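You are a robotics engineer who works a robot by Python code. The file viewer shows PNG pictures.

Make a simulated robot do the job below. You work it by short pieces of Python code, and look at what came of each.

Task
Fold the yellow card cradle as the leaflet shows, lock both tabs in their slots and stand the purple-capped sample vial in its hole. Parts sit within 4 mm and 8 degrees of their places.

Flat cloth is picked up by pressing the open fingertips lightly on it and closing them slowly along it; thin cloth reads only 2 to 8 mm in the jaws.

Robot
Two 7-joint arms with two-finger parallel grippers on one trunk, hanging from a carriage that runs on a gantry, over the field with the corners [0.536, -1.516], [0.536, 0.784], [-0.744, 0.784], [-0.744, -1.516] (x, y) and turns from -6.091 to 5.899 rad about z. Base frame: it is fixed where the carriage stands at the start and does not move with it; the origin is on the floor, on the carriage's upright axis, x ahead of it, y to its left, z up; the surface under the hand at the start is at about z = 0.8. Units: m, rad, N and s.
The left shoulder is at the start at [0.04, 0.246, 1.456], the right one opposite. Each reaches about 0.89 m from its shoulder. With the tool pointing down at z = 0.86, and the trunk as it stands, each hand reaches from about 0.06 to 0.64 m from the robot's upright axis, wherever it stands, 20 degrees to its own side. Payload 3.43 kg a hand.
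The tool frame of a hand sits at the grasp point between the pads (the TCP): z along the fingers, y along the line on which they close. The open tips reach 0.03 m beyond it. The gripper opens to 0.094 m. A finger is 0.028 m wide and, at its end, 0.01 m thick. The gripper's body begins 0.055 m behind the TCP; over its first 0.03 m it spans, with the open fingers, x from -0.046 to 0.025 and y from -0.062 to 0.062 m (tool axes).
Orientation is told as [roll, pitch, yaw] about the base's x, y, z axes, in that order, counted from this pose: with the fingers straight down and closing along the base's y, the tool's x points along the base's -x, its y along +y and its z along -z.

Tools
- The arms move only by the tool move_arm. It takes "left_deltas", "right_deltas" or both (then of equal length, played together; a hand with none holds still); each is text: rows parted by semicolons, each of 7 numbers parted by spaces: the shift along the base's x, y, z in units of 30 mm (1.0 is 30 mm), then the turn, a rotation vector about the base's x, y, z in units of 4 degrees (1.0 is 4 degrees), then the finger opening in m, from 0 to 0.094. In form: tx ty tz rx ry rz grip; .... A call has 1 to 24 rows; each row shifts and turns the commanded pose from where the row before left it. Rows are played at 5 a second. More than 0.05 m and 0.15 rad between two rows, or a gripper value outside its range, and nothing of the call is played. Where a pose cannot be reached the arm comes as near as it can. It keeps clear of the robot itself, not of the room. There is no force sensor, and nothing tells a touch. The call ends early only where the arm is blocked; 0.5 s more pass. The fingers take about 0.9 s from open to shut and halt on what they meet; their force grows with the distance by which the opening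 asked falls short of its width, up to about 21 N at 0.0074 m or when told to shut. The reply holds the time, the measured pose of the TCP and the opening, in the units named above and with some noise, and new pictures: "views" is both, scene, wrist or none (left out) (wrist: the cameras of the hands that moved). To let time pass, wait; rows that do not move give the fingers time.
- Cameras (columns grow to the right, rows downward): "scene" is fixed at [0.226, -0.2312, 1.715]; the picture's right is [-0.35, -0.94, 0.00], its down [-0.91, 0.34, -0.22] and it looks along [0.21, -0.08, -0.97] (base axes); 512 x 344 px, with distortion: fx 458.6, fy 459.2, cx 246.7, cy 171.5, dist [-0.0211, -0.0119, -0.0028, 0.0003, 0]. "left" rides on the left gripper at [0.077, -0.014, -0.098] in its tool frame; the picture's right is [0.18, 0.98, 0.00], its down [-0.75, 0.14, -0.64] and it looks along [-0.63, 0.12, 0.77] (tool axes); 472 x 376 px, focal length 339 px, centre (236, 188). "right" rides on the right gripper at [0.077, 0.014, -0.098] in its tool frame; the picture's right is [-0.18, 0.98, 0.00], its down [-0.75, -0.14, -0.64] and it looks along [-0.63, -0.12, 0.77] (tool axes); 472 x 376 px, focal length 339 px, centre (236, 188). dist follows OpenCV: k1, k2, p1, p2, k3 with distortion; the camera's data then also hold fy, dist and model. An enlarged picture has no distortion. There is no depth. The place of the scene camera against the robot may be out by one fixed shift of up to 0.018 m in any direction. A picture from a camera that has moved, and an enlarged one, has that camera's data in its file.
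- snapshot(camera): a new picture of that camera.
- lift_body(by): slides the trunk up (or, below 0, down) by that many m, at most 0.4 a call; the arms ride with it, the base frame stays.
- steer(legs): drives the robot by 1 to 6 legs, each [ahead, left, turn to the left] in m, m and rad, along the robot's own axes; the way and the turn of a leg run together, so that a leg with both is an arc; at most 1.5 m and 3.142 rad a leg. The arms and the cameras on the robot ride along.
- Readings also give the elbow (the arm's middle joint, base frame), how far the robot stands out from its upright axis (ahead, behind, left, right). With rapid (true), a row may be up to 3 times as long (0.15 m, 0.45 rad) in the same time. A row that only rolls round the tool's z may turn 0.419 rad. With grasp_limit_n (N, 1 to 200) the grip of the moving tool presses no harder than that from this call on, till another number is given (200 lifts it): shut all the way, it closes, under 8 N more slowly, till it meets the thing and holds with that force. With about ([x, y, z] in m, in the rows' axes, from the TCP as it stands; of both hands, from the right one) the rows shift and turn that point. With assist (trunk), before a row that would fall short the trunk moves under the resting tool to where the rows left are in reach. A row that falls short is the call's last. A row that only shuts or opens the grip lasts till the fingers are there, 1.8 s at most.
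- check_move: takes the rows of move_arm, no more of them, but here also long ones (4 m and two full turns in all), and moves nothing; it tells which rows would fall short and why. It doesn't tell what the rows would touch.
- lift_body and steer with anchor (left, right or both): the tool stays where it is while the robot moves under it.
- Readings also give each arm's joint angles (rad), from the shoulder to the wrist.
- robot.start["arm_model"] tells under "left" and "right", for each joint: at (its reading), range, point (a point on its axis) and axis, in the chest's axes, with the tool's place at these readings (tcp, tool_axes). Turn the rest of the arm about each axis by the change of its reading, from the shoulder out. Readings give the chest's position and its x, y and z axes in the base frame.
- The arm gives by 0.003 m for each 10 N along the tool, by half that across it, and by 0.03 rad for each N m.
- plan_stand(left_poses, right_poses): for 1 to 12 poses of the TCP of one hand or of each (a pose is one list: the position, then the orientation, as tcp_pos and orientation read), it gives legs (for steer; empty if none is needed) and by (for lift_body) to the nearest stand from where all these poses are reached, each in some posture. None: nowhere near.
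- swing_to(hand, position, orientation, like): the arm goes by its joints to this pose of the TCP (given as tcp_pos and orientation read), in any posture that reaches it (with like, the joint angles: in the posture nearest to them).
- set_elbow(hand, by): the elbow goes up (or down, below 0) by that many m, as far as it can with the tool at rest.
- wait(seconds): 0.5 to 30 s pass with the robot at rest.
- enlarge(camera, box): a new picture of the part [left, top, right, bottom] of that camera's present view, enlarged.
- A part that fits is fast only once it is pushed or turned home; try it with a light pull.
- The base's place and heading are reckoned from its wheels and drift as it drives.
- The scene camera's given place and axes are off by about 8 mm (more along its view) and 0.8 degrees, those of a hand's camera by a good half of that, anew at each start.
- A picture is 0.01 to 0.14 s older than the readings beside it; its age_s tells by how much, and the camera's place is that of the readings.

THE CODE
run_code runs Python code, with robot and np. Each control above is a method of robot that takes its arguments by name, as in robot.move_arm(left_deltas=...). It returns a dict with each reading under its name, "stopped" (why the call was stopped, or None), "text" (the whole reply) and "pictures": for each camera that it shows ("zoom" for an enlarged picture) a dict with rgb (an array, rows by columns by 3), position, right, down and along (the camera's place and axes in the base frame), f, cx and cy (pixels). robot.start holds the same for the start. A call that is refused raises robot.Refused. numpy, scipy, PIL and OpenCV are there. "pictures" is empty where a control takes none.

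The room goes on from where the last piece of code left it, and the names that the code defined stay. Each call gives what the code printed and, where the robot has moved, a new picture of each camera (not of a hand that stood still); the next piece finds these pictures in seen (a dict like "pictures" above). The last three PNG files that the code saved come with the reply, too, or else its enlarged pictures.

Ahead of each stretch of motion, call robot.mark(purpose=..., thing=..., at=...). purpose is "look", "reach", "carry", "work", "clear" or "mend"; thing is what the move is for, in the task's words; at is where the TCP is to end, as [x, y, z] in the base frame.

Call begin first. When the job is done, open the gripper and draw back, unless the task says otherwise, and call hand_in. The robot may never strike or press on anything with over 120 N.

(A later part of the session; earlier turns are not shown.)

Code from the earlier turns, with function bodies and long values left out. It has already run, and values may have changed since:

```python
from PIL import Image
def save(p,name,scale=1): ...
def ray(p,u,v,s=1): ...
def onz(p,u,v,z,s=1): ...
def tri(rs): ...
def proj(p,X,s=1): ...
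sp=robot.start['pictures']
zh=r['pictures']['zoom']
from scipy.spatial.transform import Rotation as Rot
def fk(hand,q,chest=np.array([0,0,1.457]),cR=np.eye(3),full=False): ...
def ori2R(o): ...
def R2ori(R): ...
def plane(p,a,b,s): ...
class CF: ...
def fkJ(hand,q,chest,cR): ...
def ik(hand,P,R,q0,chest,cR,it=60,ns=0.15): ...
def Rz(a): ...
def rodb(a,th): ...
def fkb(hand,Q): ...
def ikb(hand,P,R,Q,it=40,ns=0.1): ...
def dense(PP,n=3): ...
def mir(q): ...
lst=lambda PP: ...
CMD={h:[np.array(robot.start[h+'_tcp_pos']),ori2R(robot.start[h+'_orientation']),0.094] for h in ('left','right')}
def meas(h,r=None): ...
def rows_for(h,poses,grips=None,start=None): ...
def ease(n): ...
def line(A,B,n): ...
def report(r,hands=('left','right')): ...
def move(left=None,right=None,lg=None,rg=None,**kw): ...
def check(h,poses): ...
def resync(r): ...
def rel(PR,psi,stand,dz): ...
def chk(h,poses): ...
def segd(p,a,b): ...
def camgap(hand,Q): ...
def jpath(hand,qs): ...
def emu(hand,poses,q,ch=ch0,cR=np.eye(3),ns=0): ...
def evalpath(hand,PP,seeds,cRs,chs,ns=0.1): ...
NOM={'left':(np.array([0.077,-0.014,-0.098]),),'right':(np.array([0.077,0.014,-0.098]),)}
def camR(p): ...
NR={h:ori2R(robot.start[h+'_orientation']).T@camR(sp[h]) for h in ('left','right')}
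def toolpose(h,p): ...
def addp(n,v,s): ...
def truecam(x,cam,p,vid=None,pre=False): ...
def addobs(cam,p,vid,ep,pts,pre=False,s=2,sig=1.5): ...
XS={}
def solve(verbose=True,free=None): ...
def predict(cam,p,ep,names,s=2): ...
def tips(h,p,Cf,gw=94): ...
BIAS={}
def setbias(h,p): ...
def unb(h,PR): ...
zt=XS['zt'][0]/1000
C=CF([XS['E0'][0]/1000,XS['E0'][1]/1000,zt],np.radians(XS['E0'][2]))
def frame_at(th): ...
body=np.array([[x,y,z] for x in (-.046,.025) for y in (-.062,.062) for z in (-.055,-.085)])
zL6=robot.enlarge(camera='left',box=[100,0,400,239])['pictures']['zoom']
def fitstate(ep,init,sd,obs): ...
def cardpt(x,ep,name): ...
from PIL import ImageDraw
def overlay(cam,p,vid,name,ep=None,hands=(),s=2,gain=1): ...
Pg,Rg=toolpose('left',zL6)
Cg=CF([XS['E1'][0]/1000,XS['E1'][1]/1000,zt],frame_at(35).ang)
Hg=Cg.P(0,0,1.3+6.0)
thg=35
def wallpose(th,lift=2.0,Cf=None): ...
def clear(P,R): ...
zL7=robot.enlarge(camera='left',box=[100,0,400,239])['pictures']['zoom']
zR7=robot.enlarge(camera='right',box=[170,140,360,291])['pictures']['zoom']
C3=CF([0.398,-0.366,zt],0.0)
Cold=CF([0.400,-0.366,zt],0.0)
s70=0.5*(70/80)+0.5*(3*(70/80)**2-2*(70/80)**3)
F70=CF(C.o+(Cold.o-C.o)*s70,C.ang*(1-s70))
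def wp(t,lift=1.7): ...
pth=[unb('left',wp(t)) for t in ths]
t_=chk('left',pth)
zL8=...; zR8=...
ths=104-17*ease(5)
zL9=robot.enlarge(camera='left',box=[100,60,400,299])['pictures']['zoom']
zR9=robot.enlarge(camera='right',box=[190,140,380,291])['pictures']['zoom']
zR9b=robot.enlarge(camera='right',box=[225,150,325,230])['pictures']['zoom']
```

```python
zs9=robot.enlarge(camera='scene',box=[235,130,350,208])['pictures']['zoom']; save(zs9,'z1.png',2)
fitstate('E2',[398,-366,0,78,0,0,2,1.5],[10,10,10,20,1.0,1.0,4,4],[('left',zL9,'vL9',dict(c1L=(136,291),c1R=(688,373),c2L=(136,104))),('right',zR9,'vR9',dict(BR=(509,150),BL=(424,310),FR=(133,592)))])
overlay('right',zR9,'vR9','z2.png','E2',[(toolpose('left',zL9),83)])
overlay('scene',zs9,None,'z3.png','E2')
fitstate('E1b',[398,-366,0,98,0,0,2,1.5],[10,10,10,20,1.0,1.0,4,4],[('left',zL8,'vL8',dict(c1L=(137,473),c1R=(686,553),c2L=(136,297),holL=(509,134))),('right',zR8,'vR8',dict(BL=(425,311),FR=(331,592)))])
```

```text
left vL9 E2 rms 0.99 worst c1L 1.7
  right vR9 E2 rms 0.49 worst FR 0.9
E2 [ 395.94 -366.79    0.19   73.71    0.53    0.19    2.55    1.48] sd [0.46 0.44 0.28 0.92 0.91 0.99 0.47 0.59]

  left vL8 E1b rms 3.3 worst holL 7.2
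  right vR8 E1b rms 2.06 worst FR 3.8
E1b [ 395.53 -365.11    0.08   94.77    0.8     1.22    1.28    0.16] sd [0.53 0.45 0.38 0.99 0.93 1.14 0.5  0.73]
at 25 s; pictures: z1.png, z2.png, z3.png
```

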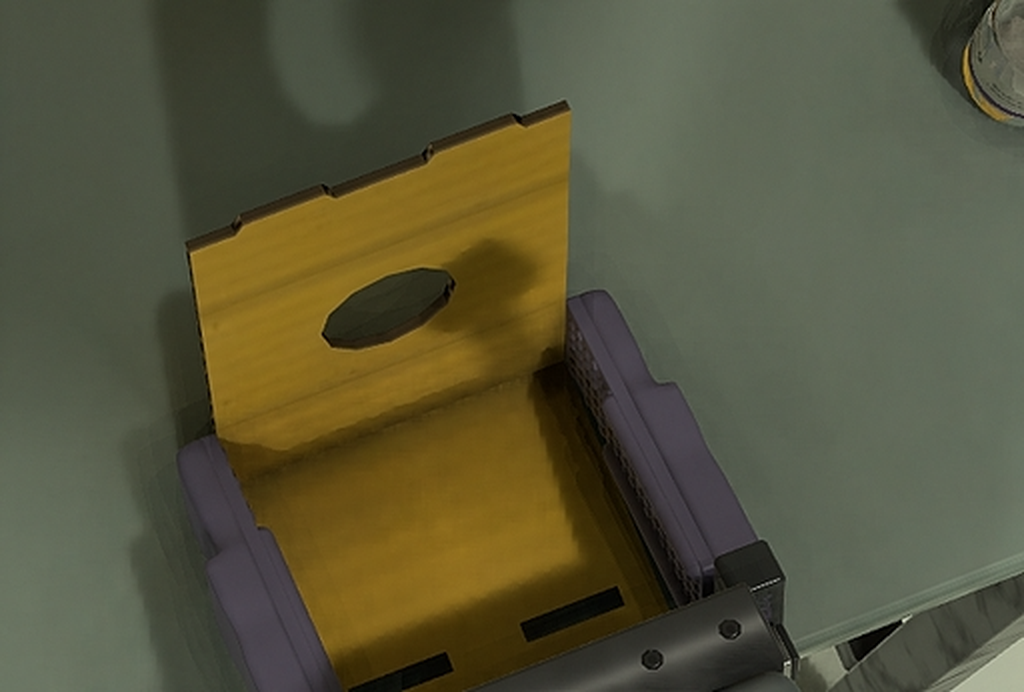

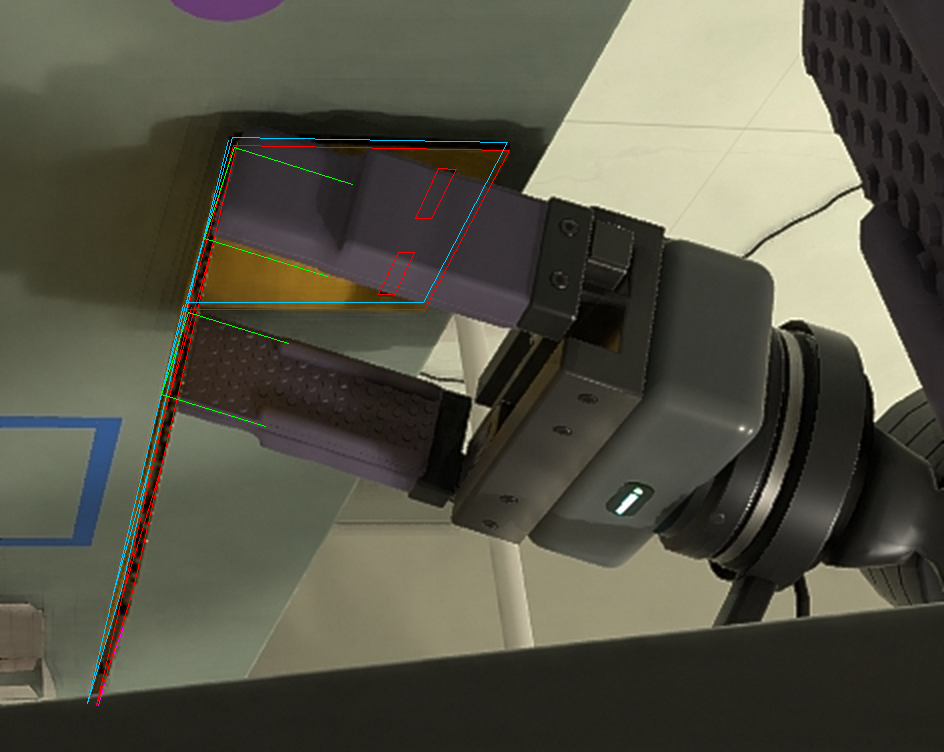

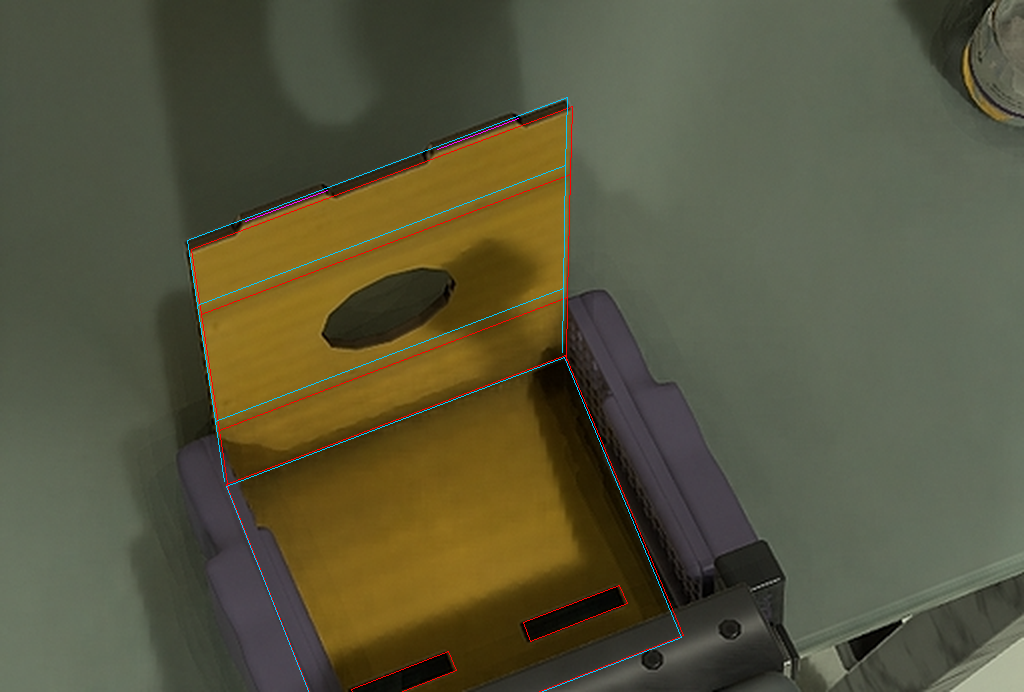

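```python
def campts(cam,p,a=0.0125,b=0.0125,d0=0.0,d1=0.025):
    q=truecam(XS,cam,p); return np.array([q['position']+sx*a*q['right']+sy*b*q['down']-d*q['along'] for sx in (1,-1) for sy in (1,-1) for d in (d0,d1)])
def drawbox(q,p,pts,name,s=2):
    im=Image.fromarray(np.clip(np.asarray(p['rgb'])*1.4,0,255).astype(np.uint8)); im=im.resize((im.width*s,im.height*s),Image.LANCZOS); d=ImageDraw.Draw(im)
    for i in range(8):
        for k in (1,2,4):
            if not i&k: d.line([tuple(proj(q,pts[i],s)),tuple(proj(q,pts[i|k],s))],fill=(0,255,0))
    im.save(name)
drawbox(truecam(XS,'scene',zh),zh,campts('right',sp['right']),'z1.png')
drawbox(truecam(XS,'right',zR8),zR8,campts('left',zL8),'z2.png')
pl8=truecam(XS,'left',zL8); print('leaflet foot',[onz(pl8,*uv,zt,2) for uv in ((0,42),(125,66),(375,124),(640,180),(860,232),(940,247))])
pR=robot.enlarge(camera='right',box=[0,40,140,280])['pictures']['zoom']; save(pR,'z3.png',2)
```

```text
leaflet foot [array([ 0.5866, -0.2471,  0.7994]), array([ 0.5872, -0.2807,  0.7994]), array([ 0.5798, -0.3515,  0.7994]), array([ 0.5765, -0.4288,  0.7994]), array([ 0.5689, -0.4943,  0.7994]), array([ 0.5694, -0.5196,  0.7994])]
at 25 s; pictures: z1.png, z2.png, z3.png
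```

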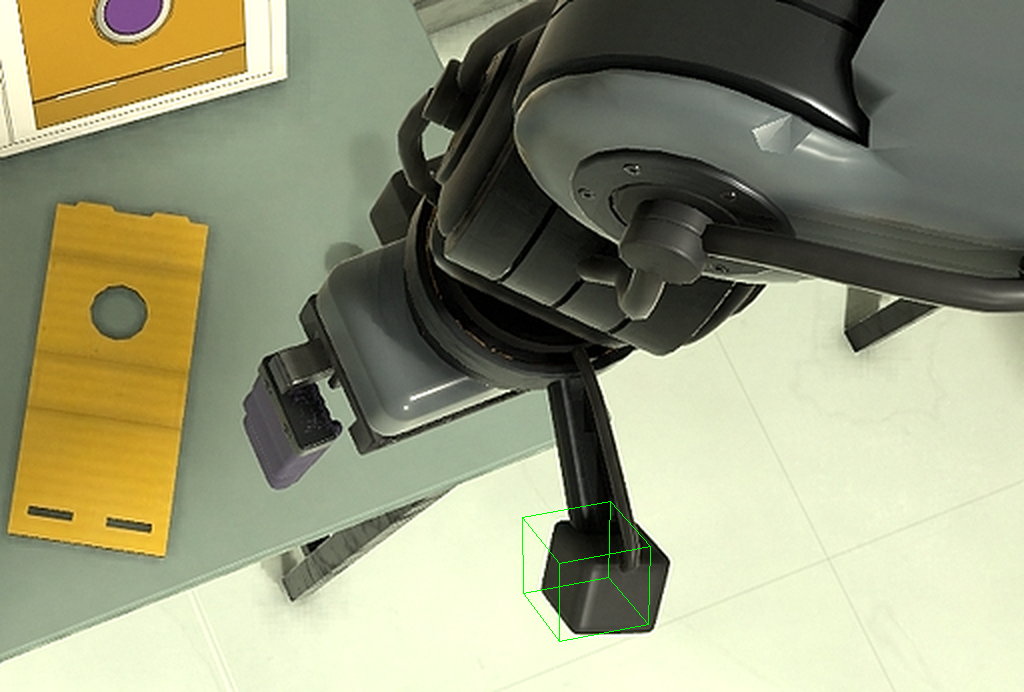

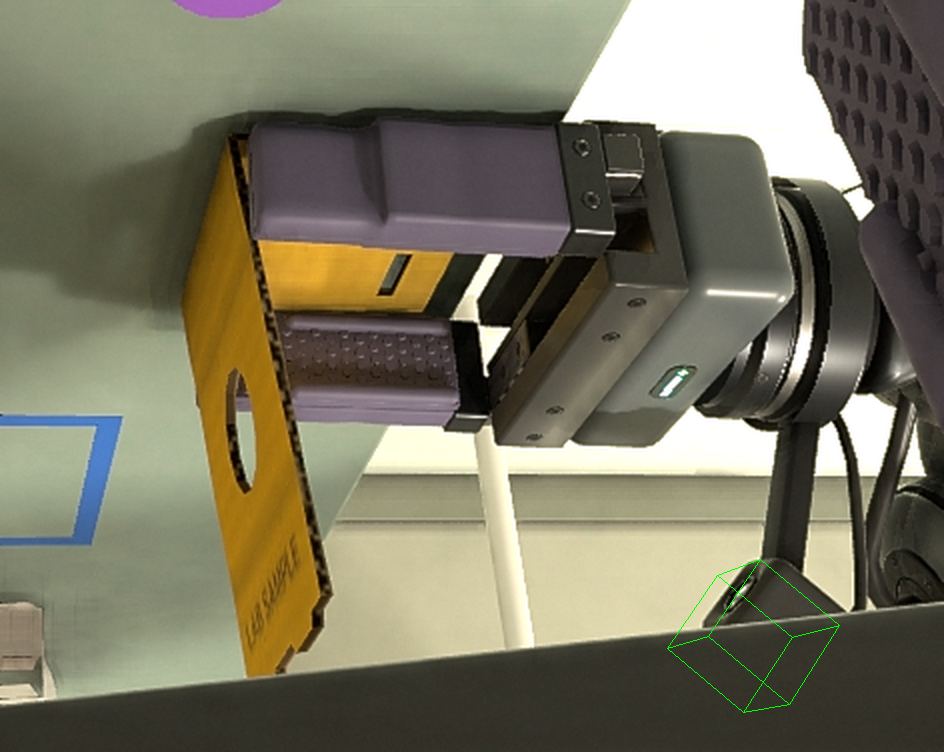

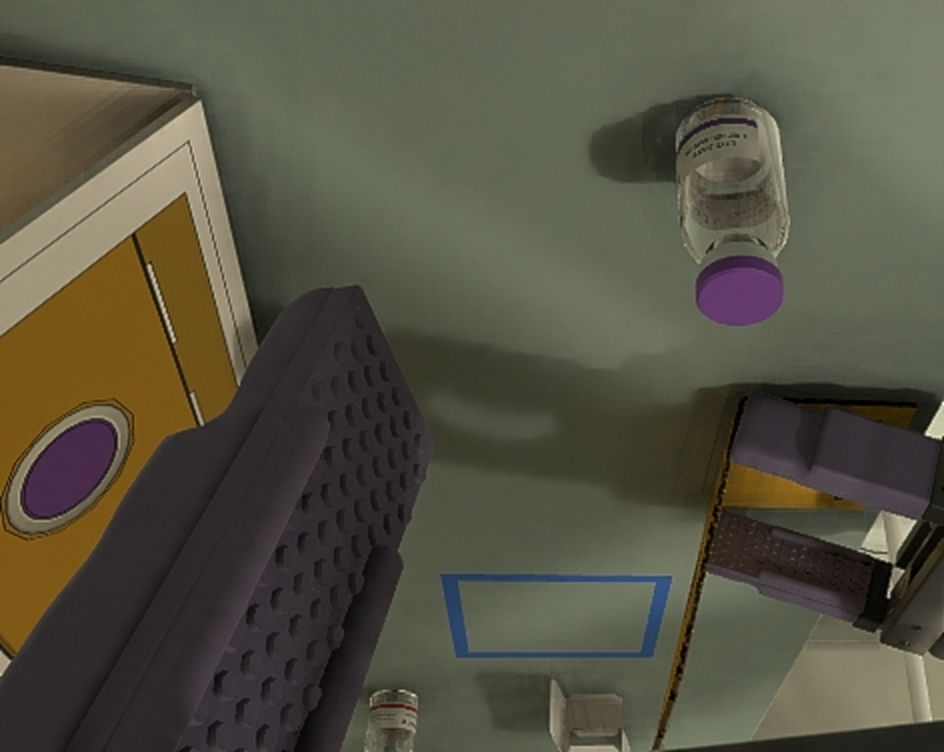

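```python
from scipy.interpolate import CubicSpline, PchipInterpolator
from scipy.spatial.transform import RotationSpline
def spline(way,n,ts=None):
    P=np.array([w[0] for w in way]); Rr=Rot.from_matrix(np.array([w[1] for w in way]))
    if ts is None:
        d=np.linalg.norm(np.diff(P,axis=0),axis=1)+0.15*(Rr[1:]*Rr[:-1].inv()).magnitude(); ts=np.r_[0,np.cumsum(d)]/d.sum()
    s=ease(n); cs=PchipInterpolator(ts,P); rs=RotationSpline(ts,Rr)
    return [(cs(t),rs(min(t,1.0)).as_matrix()) for t in s]
LA=np.array([0.5959,-0.119,zt]);LB=np.array([0.562,-0.5398,zt]); lup=np.array([0.495,-0.04,0.868]); ln=np.cross(LA-LB,lup); ln/=np.linalg.norm(ln); ln*=-np.sign(ln[0])
def handpts(h,P,R,gw):
    cam=np.array([P+R@(NOM[h][0]+NR[h]@np.array([sx*.014,sy*.014,-d])) for sx in (1,-1) for sy in (1,-1) for d in (0,0.03)])
    g=np.linspace
    bod=np.array([[x,y,z] for x in g(-.046,.025,8) for y in g(-.062,.062,13) for z in (-.055,-.07,-.085,-.11)])
    fin=np.array([[x,sy*(gw/2+t_*(0.01 if z>0.005 else 0.018)),z] for x in (-.014,0,.014) for sy in (1,-1) for t_ in (0,1) for z in g(-.05,.03,17)])
    wr=np.array([[.045*np.cos(a),.045*np.sin(a),z] for a in g(0,6.28,13) for z in (-.12,-.15)]+[[.055*np.cos(a),.055*np.sin(a),z] for a in g(0,6.28,13) for z in (-.19,-.24)])
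    return dict(cam=cam,body=P+bod@R.T,fin=P+fin@R.T,wrist=P+wr@R.T)
def cardcloud(ep):
    g=lambda k:XS[k][0]
    return np.array([cardpt(XS,ep,(pan,r,v,-1.2)) for pan,(a,b) in enumerate(((-g('Lb'),0),(0,g('h')),(0,g('l')),(0,g('f')+3))) for r in np.linspace(a,b,14) for v in np.linspace(-42,42,15)])
from scipy.spatial import cKDTree
vialc=np.array([[0.425,-0.537,zt+z] for z in np.linspace(0,0.05,6)])
def clearance(h,poses,gws,ep,other=None):
    T=cKDTree(cardcloud(ep)); TV=cKDTree(vialc); TO=cKDTree(np.vstack(list(other.values()))) if other else None
    for i,(P,R) in enumerate(poses):
        gw=gws[i] if hasattr(gws,'__len__') else gws; H=handpts(h,P,R,gw); A=np.vstack(list(H.values()))
        print(i+1,'leaflet %.0f table %.0f vial %.0f card: fin %.0f body %.0f cam %.0f'%(((A-LB)@ln).min()*1e3,(A[A[:,0]>0.31,2].min()-zt)*1e3,TV.query(A)[0].min()*1e3-15,*[T.query(H[k])[0].min()*1e3 for k in ('fin','body','cam')]),'other %.0f'%(TO.query(A)[0].min()*1e3) if other else '')
K=CF([XS['E2'][0]/1000,XS['E2'][1]/1000,zt],np.radians(XS['E2'][2]))
setbias('right',zR9)
wayB=[toolpose('right',zR9),K.pose(50,-110,105,25,True),K.pose(45,-15,60,31,True),K.pose(21.5,0,18,44,True)]
wayB[1]=(wayB[1][0],Rz(np.radians(-22))@wayB[1][1])
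pB=spline(wayB,18); gB=list(np.maximum(0.035,0.094-0.006*np.arange(1,19)))
clearance('right',pB,gB,'E2',handpts('left',*toolpose('left',zL9),0.083))
print(chk('right',[unb('right',p) for p in pB]))
```

```text
right bias [-1.6 -1.1 -1.4] [-0.05  0.11  0.13]
1 leaflet 119 table 135 vial 107 card: fin 192 body 223 cam 345 other 220
2 leaflet 121 table 134 vial 100 card: fin 178 body 210 cam 333 other 208
3 leaflet 123 table 132 vial 92 card: fin 162 body 196 cam 319 other 195
4 leaflet 125 table 129 vial 85 card: fin 145 body 180 cam 302 other 180
5 leaflet 117 table 126 vial 78 card: fin 126 body 164 cam 283 other 164
6 leaflet 104 table 121 vial 66 card: fin 107 body 146 cam 263 other 147
7 leaflet 92 table 116 vial 55 card: fin 87 body 129 cam 242 other 131
8 leaflet 81 table 110 vial 47 card: fin 68 body 112 cam 221 other 115
9 leaflet 72 table 103 vial 46 card: fin 49 body 98 cam 201 other 100
10 leaflet 64 table 96 vial 53 card: fin 32 body 86 cam 182 other 87
11 leaflet 59 table 88 vial 67 card: fin 19 body 74 cam 165 other 76
12 leaflet 53 table 78 vial 85 card: fin 16 body 63 cam 154 other 66
13 leaflet 46 table 68 vial 101 card: fin 15 body 53 cam 146 other 55
14 leaflet 37 table 56 vial 111 card: fin 16 body 45 cam 143 other 46
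15 leaflet 26 table 45 vial 114 card: fin 15 body 36 cam 142 other 36
16 leaflet 18 table 31 vial 117 card: fin 12 body 26 cam 140 other 24
17 leaflet 11 table 19 vial 112 card: fin 8 body 20 cam 140 other 16
18 leaflet 6 table 8 vial 107 card: fin 5 body 19 cam 140 other 14
every row is in reach
at 25 s; pictures: scene
```

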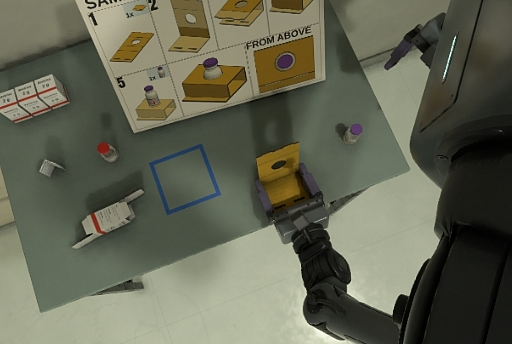

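```python
wayB[-1]=K.pose(21.0,0,18,41,True)
pB=spline(wayB,18); clearance('right',pB[-3:],0.035,'E2',handpts('left',*toolpose('left',zL9),0.083))
robot.mark(purpose='reach',thing='back of the cradle wall',at=[float(x) for x in wayB[-1][0]])
r=move(right=[unb('right',p) for p in pB],rg=gB)
zR10=robot.enlarge(camera='right',box=[80,20,400,275])['pictures']['zoom']; save(zR10,'z1.png',2)
zs10=robot.enlarge(camera='scene',box=[215,70,400,208])['pictures']['zoom']; save(zs10,'z2.png',2)
print(tips('right',zR10,K,35)); print('actual-planned',(toolpose('right',zR10)[0]-wayB[-1][0])*1000)
overlay('right',zR10,None,'z3.png','E2',[(toolpose('right',zR10),35)],gain=1.3)
```

```text
1 leaflet 22 table 34 vial 116 card: fin 12 body 26 cam 139 other 26
2 leaflet 16 table 20 vial 111 card: fin 8 body 16 cam 136 other 16
3 leaflet 12 table 9 vial 107 card: fin 4 body 14 cam 135 other 14
t 28.7 stopped None
right tcp [ 0.4374 -0.3667  0.8418] err mm [-0.9 -1.1  0.3] rot err [ 0.21 -0.21  0.21] grip 0.0352 q [0.513, 0.297, -1.484, 1.175, -0.922, -0.058, -0.161]
chest [0.3122, -0.5358, 1.4981] [0.3116, -0.5349, 0.852]
{(1, 1): [32.6, -18.1, 10.8], (1, -1): [32.6, 16.9, 10.9], (-1, 1): [12.0, -18.2, 28.5], (-1, -1): [12.1, 16.8, 28.7]}
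actual-planned [ 1.2348 -0.7209  1.8196]
at 29 s; pictures: scene, right, z1.png, z2.png, z3.png
```

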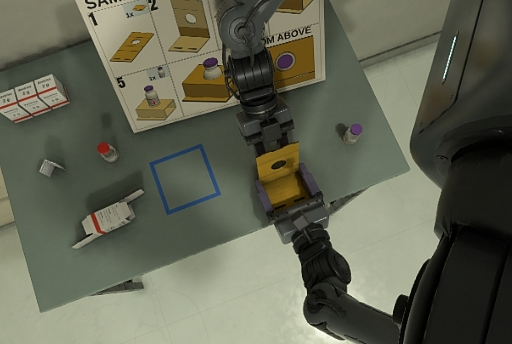

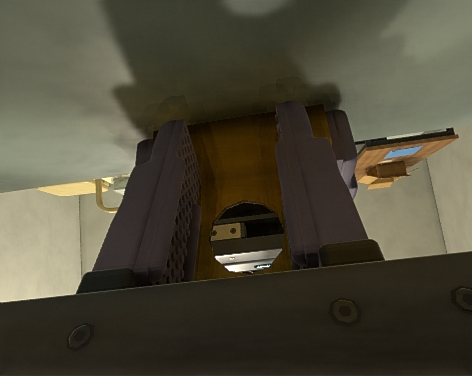

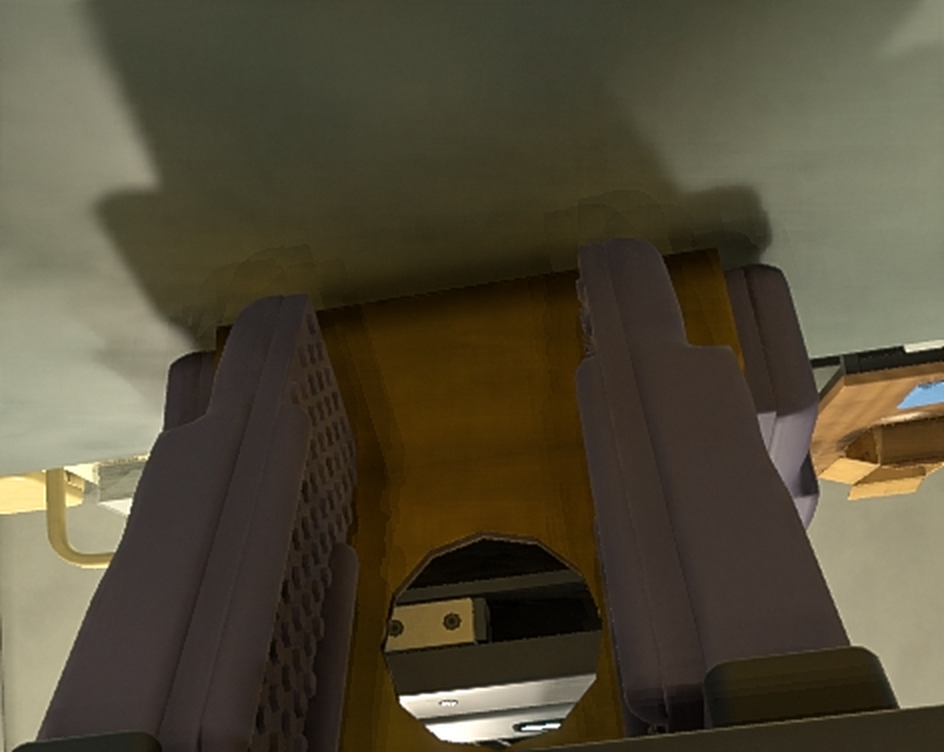

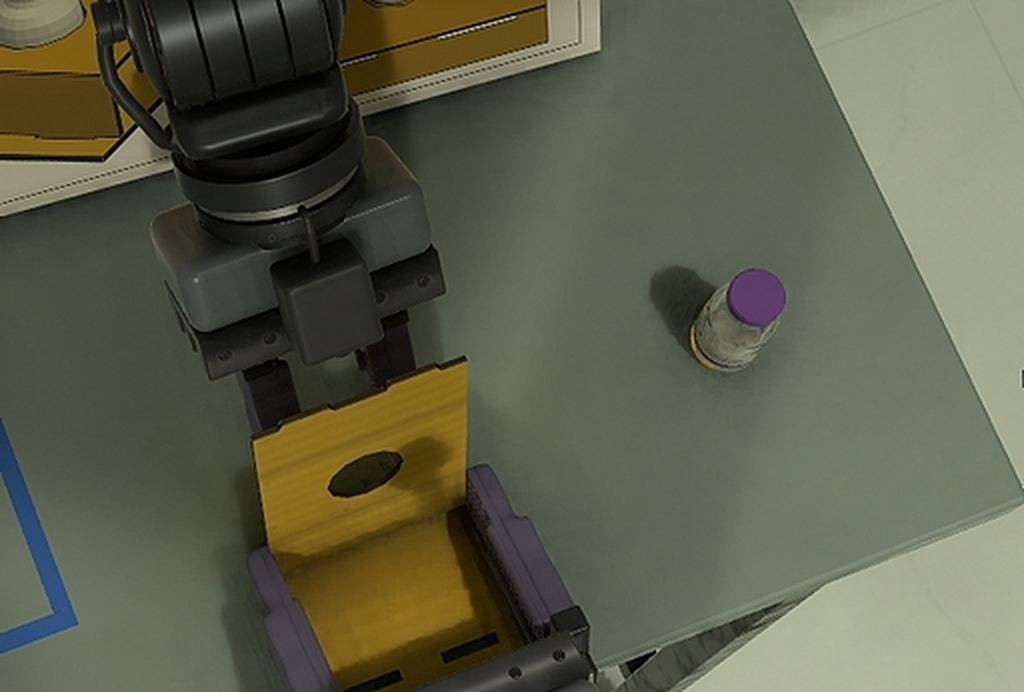

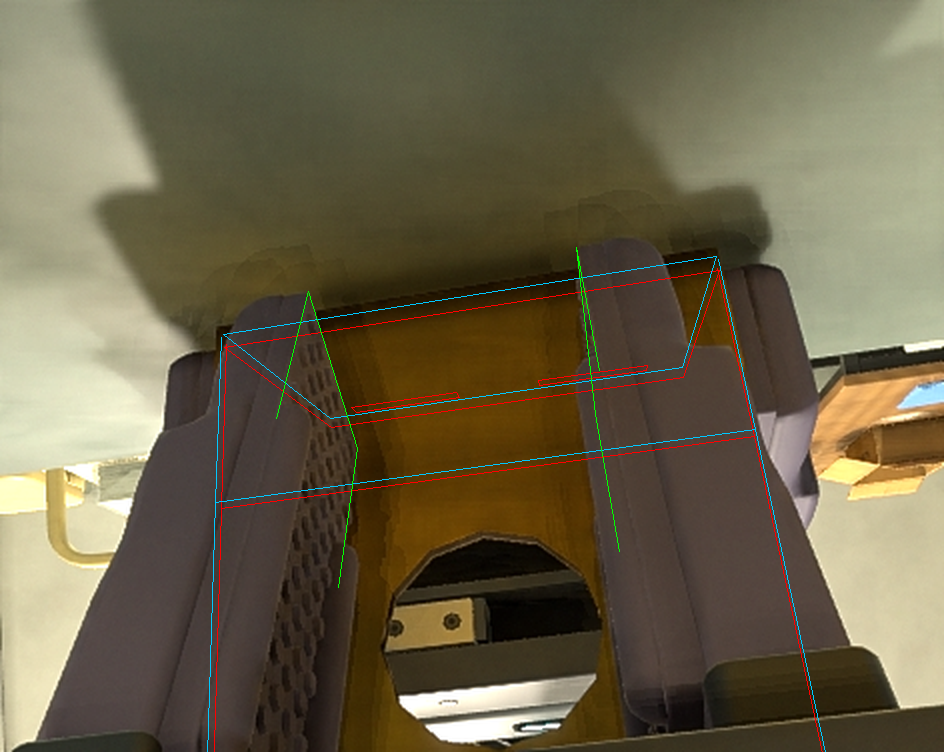

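```python
setbias('right',zR10); setbias('left',zL9); print(tips('left',zL9,K,83))
robot.mark(purpose='reach',thing='base of the yellow card cradle',at=[float(x) for x in K.pose(-32,0,15,-68,True)[0]])
Bn=(CMD['right'][0]-0.002*K.u-np.array([0,0,0.001]),CMD['right'][1]); A0=(CMD['left'][0]-np.array([0,0,0.0007]),CMD['left'][1])
A1=unb('left',K.pose(-28,0,21,-68,True))
r=move(left=[A0]*4+line(A0,A1,4),right=[Bn]*8,lg=[0.06]+[0.094]*7,rg=0.035)
zL11=robot.enlarge(camera='left',box=[100,0,400,239])['pictures']['zoom']; save(zL11,'z1.png',2)
zs11=robot.enlarge(camera='scene',box=[235,125,350,203])['pictures']['zoom']; save(zs11,'z2.png',2)
zR11=robot.enlarge(camera='right',box=[80,20,400,275])['pictures']['zoom']; save(zR11,'z3.png',2)
```

```text
right bias [-0.4 -1.8  0.4] [ 0.18 -0.14  0.12]
left bias [ 1.2 -1.6  1. ] [0.03 0.1  0.32]
{(1, 1): [8.5, -41.1, 31.2], (1, -1): [8.3, 41.9, 31.1], (-1, 1): [-0.1, -41.2, 5.5], (-1, -1): [-0.2, 41.8, 5.3]}
t 31.4 stopped None
left tcp [ 0.3402 -0.3663  0.8309] err mm [ 1.3 -1.   0.2] rot err [ 0.06 -0.02  0.04] grip 0.0939 q [-0.611, 0.112, -0.068, 1.208, -0.768, 0.391, 2.522]
right tcp [ 0.4357 -0.3672  0.8401] err mm [-0.6 -1.6 -0.4] rot err [ 0.21 -0.1   0.21] grip 0.0352 q [0.511, 0.29, -1.485, 1.164, -0.918, -0.054, -0.166]
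chest [0.3123, -0.5358, 1.4981] [0.3116, -0.5349, 0.852]
at 31 s; pictures: scene, left, z1.png, z2.png, z3.png
```

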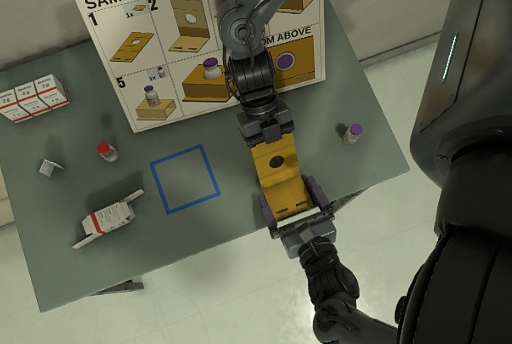

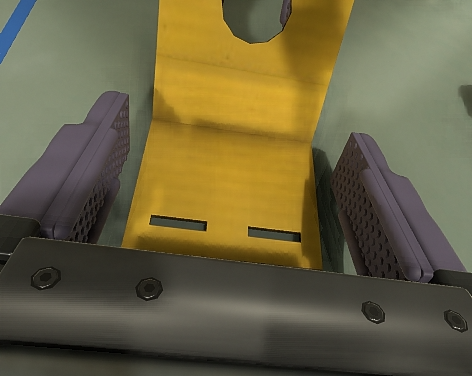

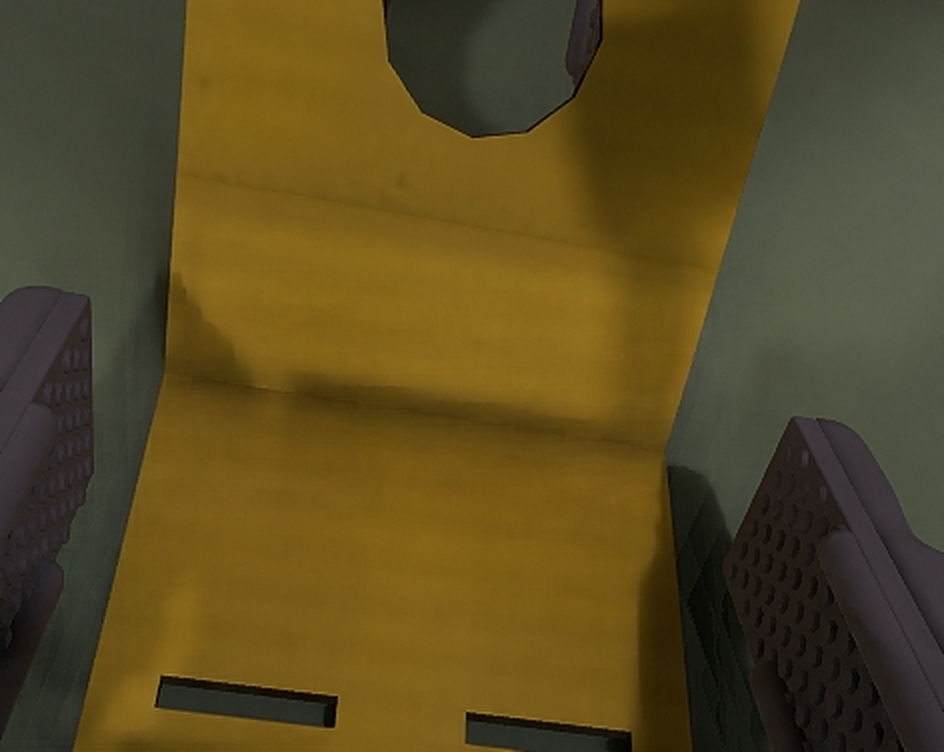

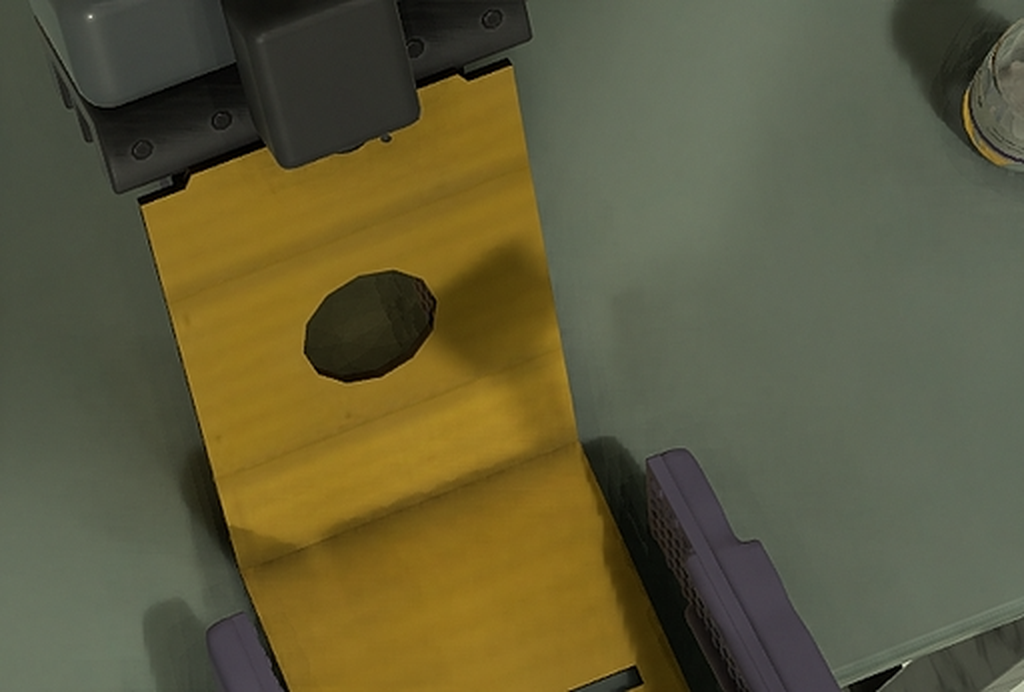

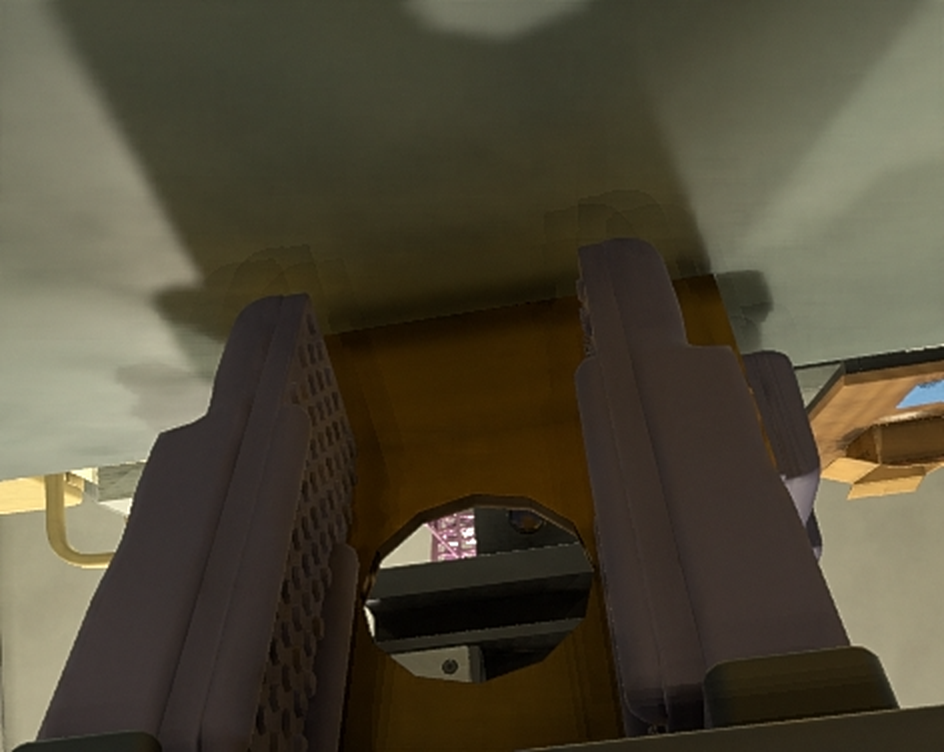

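```python
fitstate('E3',[385,-366,0,55,0,0,0,0],[10,10,10,20,3,3,2,2],[('left',zL11,'vL11',dict(c1L=(165,376),c1R=(665,451),c2L=(177,173),c2R=(717,270),sioL=(161,676),siiL=(337,696),soiL=(335,727),sooL=(155,707),siiR=(467,712),sioR=(631,733))),
 ('scene',zs11,None,dict(FL=(140,206),FR=(511,66),c1L=(243,569),c1R=(579,443),c3L=(169,305),c3R=(529,168),holL=(370,326),sioR=(636,667)))])
K=CF([XS['E3'][0]/1000,XS['E3'][1]/1000,zt],np.radians(XS['E3'][2]))
print([K.inv(cardpt(XS,'E3',k)).round(1) for k in ('c2L_','c3L_','FL_','toL','BL')])
print('B',tips('right',zR11,K,35)); print('A',tips('left',zL11,K,94))
Pb_,Rb_=toolpose('right',zR11); print([K.inv(Pb_+Rb_@np.array([x,0,z])).round(1) for x,z in ((-.046,-.055),(-.025,-.055),(-.014,-.055))])
overlay('scene',zs11,None,'z1.png','E3',[(toolpose('right',zR11),35)])
zz=robot.enlarge(camera='scene',box=[235,105,315,159])['pictures']['zoom']; save(dict(rgb=np.clip(zz['rgb']*1.5,0,255)),'z2.png',2)
```

```text
left vL11 E3 rms 1.13 worst c1L 3.7
  scene None E3 rms 1.39 worst c1L 3.0
E3 [ 386.02 -366.13    0.37   59.11    2.47   -1.22    1.47   -4.23] sd [0.27 0.18 0.11 1.09 1.71 1.44 0.5  0.44]

[array([18.9, 41.9, 27.4]), array([49.2, 41.9, 74.7]), array([65.3, 41.9, 98.7]), array([ 65.2,  29.9, 102.8]), array([-69.4,  41.9,   9. ])]
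B {(1, 1): [39.6, -18.5, 7.5], (1, -1): [39.7, 16.5, 7.6], (-1, 1): [19.0, -18.5, 25.1], (-1, -1): [19.1, 16.5, 25.3]}
A {(1, 1): [-14.3, -47.4, 35.2], (1, -1): [-13.4, 46.6, 35.0], (-1, 1): [-24.4, -47.3, 10.0], (-1, -1): [-23.5, 46.7, 9.8]}
[array([ 49.8,  -1.5, 110.8]), array([65.7, -1.4, 97.2]), array([74.1, -1.4, 90. ])]
at 31 s; pictures: z1.png, z2.png
```

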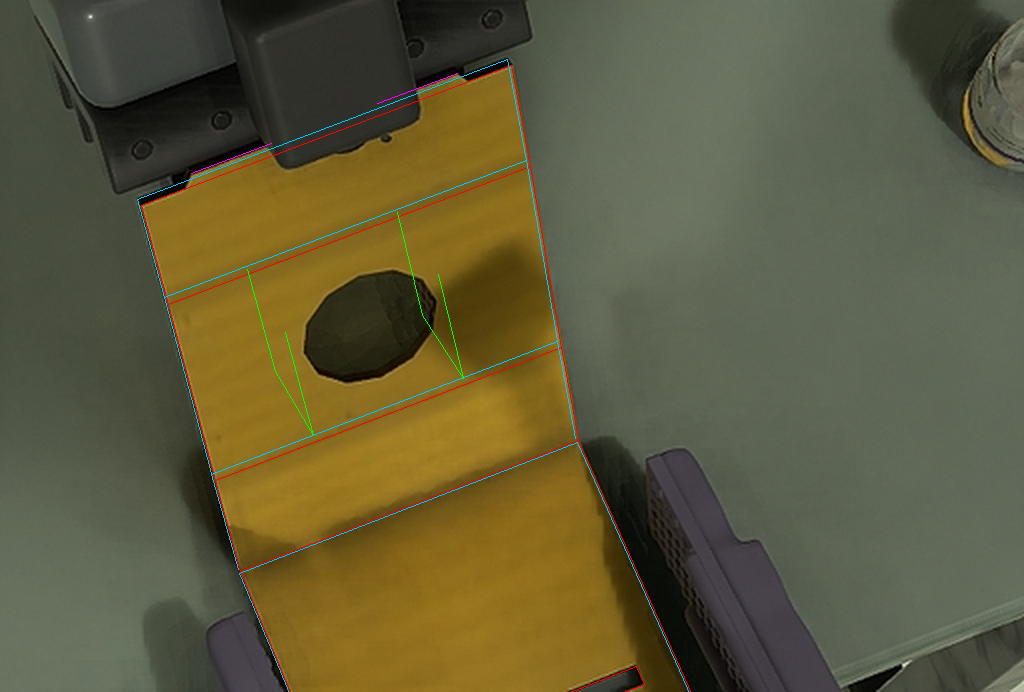

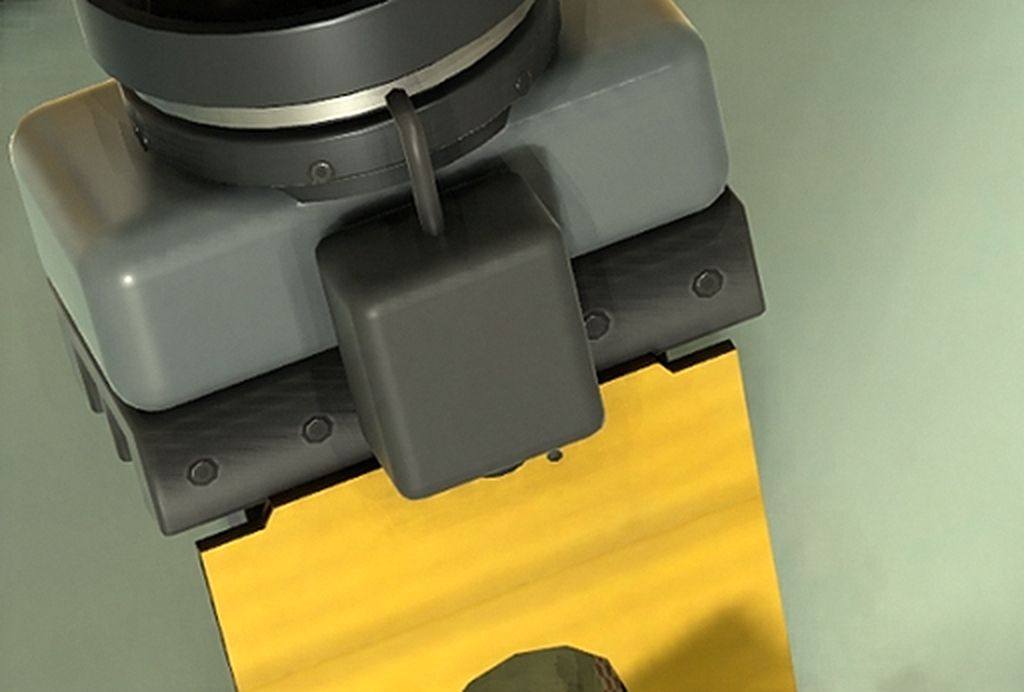

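```python
qs=truecam(XS,'scene',zz)
for uv in ((414,497),(604,428),(163,535),(765,315)):
    o,d=ray(qs,*uv,2); ol=Rb_.T@(o-Pb_); dl=Rb_.T@d; xx=-0.046 if uv[0] in (414,604) else -0.022
    print((ol+dl*(xx-ol[0])/dl[0]))
print('card top in right tool',Rb_.T@(cardpt(XS,'E3','toL_')-Pb_),Rb_.T@(cardpt(XS,'E3','toL')-Pb_))
setbias('left',zL11)
Ap=K.pose(-38,0,14.0,-68,True); Ah=K.pose(-34,0,23,-68,True)
robot.mark(purpose='work',thing='hold the base of the yellow card cradle down',at=[float(x) for x in Ap[0]])
r=move(left=line(CMD['left'],unb('left',Ah),4)+line(unb('left',Ah),unb('left',Ap),5),lg=0.05)
zL12=robot.enlarge(camera='left',box=[100,0,400,239])['pictures']['zoom']; save(zL12,'z1.png',2)
zs12=robot.enlarge(camera='scene',box=[225,125,370,223])['pictures']['zoom']; save(zs12,'z2.png',2)
print(tips('left',zL12,K,50))
```

```text
[-0.046  -0.0143 -0.0633]
[-0.046   0.0147 -0.063 ]
[-0.022  -0.0471 -0.0559]
[-0.022   0.0474 -0.0552]
card top in right tool [-0.0268 -0.0314 -0.0591] [-0.0291 -0.0314 -0.0588]
left bias [ 0.3 -1.2  2.4] [-0.03 -0.05 -0.02]
t 33.5 stopped None
left tcp [ 0.321  -0.365   0.8272] err mm [1.1 0.4 4.9] rot err [ 0.01 -0.86 -0.08] grip 0.0497 q [-0.604, 0.136, -0.066, 1.155, -0.791, 0.457, 2.505]
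chest [0.3122, -0.5357, 1.4982] [0.3116, -0.5349, 0.852]
{(1, 1): [-31.8, -24.0, 29.7], (1, -1): [-31.7, 26.0, 29.7], (-1, 1): [-41.6, -24.0, 4.4], (-1, -1): [-41.4, 26.0, 4.4]}
at 34 s; pictures: scene, left, z1.png, z2.png
```

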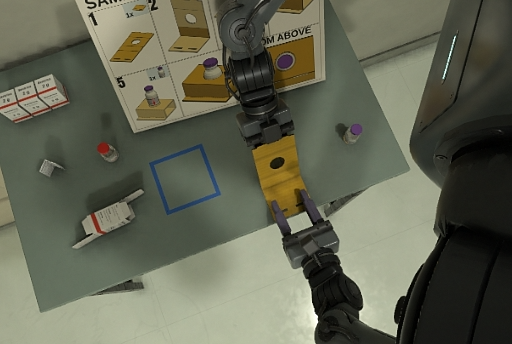

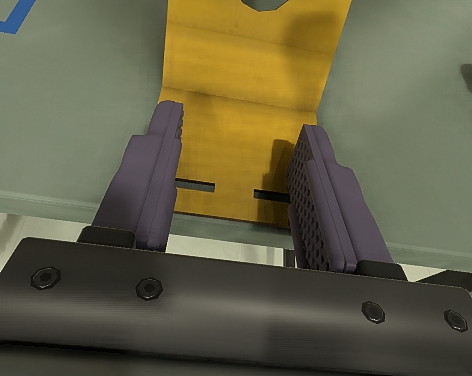

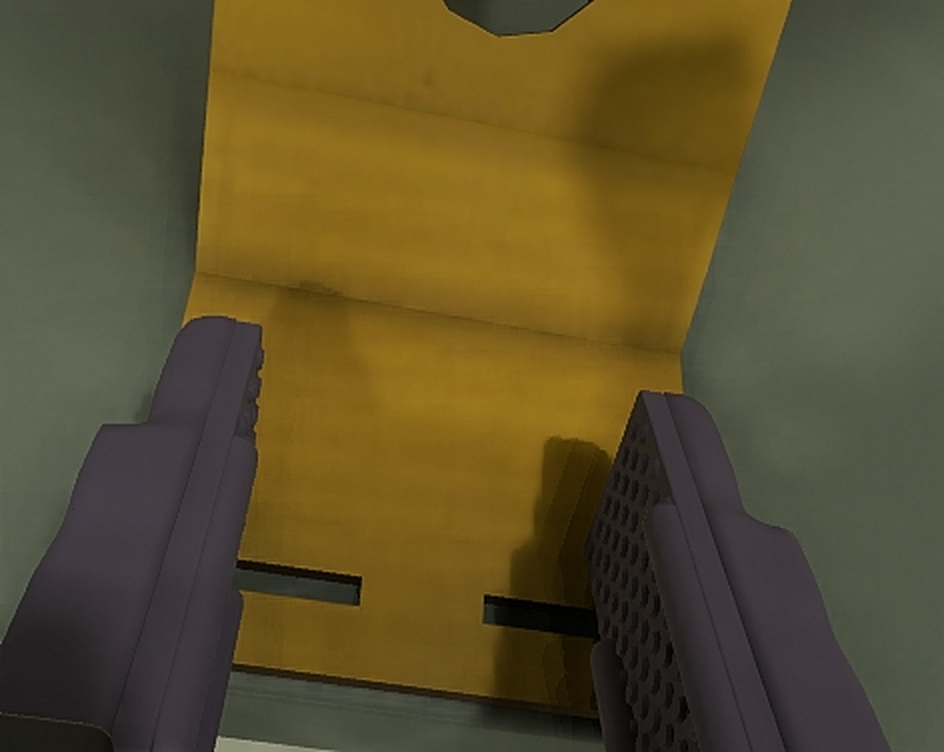

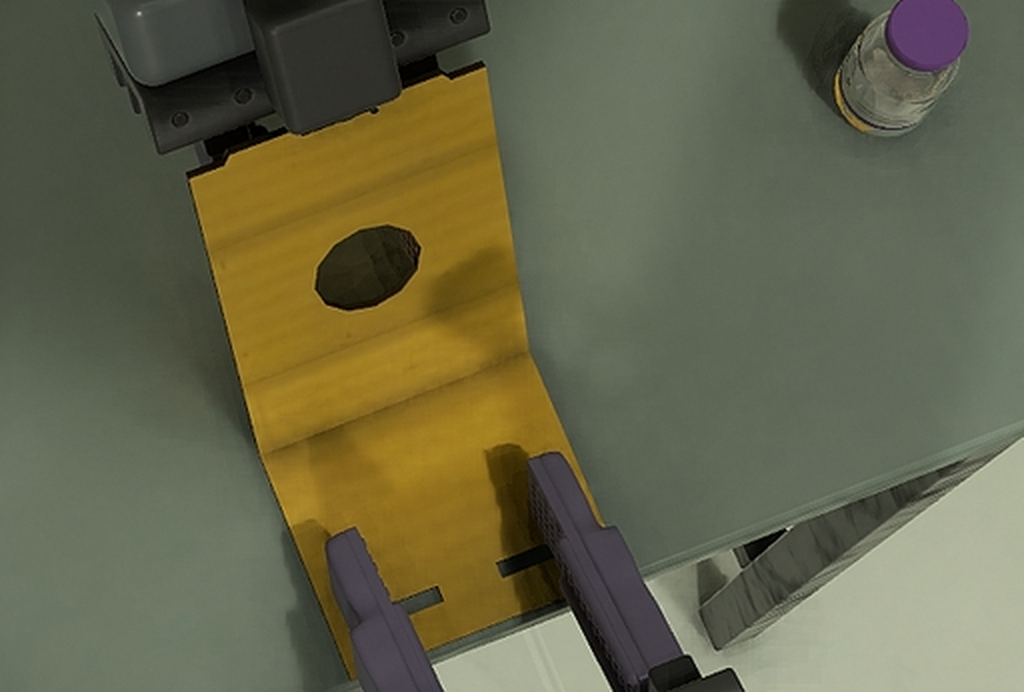

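```python
fitstate('E4',[385,-366,0,59,0,0,0,0],[10,10,10,20,3,3,0.7,0.5],[('left',zL12,'vL12',dict(c1L=(196,272),c1R=(680,353),c2L=(211,68),c2R=(739,175),siiL=(361,575),soiL=(360,605),siiR=(484,593),soiR=(484,623))),
 ('scene',zs12,None,dict(FL=(189,179),FR=(486,68),c1L=(262,455),c1R=(529,352),holL=(368,267),siiL=(438,586),soiL=(443,601),siiR=(497,563),soiR=(503,577)))])
K=CF([XS['E4'][0]/1000,XS['E4'][1]/1000,zt],np.radians(XS['E4'][2]))
setbias('right',zR11); print(tips('right',zR11,K,35))
def pushwall(th,r_=27,tilt=41):
    a=np.radians(th); c=np.array([r_*np.cos(a)+2.0*np.sin(a),1.5+r_*np.sin(a)-2.0*np.cos(a)]); t_=np.radians(tilt)
    return K.pose(c[0]+13.6*np.cos(t_),0,c[1]-13.6*np.sin(t_),tilt,True)
ths=55+(128-55)*ease(14); pB=[pushwall(t,np.interp(t,[55,70,100],[28.5,29,27])) for t in ths]
for th,(P,R) in list(zip(ths,pB))[:6]:
    XS['tmp']=np.array([*XS['E4'][:3],max(th,59),0,0,0,0]); print(round(th),R.T@(cardpt(XS,'tmp','toL_')-P))
XS.pop('tmp')
print(chk('right',[unb('right',p) for p in pB]))
Ap2=(CMD['left'][0]-np.array([0,0,0.004]),CMD['left'][1])
robot.mark(purpose='work',thing='fold the back wall of the yellow card cradle past upright',at=[float(x) for x in pB[-1][0]])
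r=move(left=[Ap2]*15,right=[tuple(CMD['right'][:2])]+[unb('right',p) for p in pB],lg=0.05,rg=0.035)
zL13=robot.enlarge(camera='left',box=[80,0,420,271])['pictures']['zoom']; save(zL13,'z1.png',2)
zs13=robot.enlarge(camera='scene',box=[225,135,370,233])['pictures']['zoom']; save(zs13,'z2.png',2)
print(tips('left',zL13,K,50),tips('right',robot.snapshot(camera='right')['pictures']['right'],K,35))
```

```text
left vL12 E4 rms 1.38 worst c1L 3.0
  scene None E4 rms 0.94 worst c1L 1.9
E4 [ 386.27 -366.35    0.18   60.06    0.02    0.8     0.94   -0.56] sd [0.25 0.19 0.13 1.15 1.92 2.43 0.49 0.41]

right bias [-1.4 -1.4 -1.9] [ 0.2  -0.25  0.1 ]
{(1, 1): [39.4, -18.1, 7.5], (1, -1): [39.4, 16.9, 7.6], (-1, 1): [18.8, -18.2, 25.1], (-1, -1): [18.8, 16.8, 25.3]}
58 [-0.0304 -0.0299 -0.0591]
62 [-0.035  -0.0299 -0.058 ]
67 [-0.0424 -0.0299 -0.0556]
73 [-0.0506 -0.0299 -0.0525]
79 [-0.0592 -0.0299 -0.0485]
85 [-0.0679 -0.0299 -0.0433]
every row is in reach
t 36.8 stopped None
left tcp [ 0.3227 -0.3655  0.8261] err mm [ 2.8 -0.1  7.8] rot err [-0.01 -1.67 -0.13] grip 0.0497 q [-0.59, 0.14, -0.075, 1.133, -0.798, 0.48, 2.498]
right tcp [ 0.4031 -0.3655  0.8398] err mm [ 0.6 -0.6  0.7] rot err [-0.06 -0.11  0.3 ] grip 0.035 q [0.485, 0.244, -1.494, 1.161, -0.901, -0.089, -0.141]
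chest [0.3132, -0.5355, 1.4986] [0.3116, -0.5349, 0.852]
{(1, 1): [-31.1, -23.9, 30.6], (1, -1): [-31.1, 26.1, 30.6], (-1, 1): [-40.4, -23.9, 5.1], (-1, -1): [-40.4, 26.1, 5.1]} {(1, 1): [7.6, -16.2, 8.6], (1, -1): [7.6, 18.8, 8.5], (-1, 1): [-12.8, -16.2, 26.4], (-1, -1): [-12.8, 18.8, 26.4]}
at 37 s; pictures: scene, right, z1.png, z2.png
```

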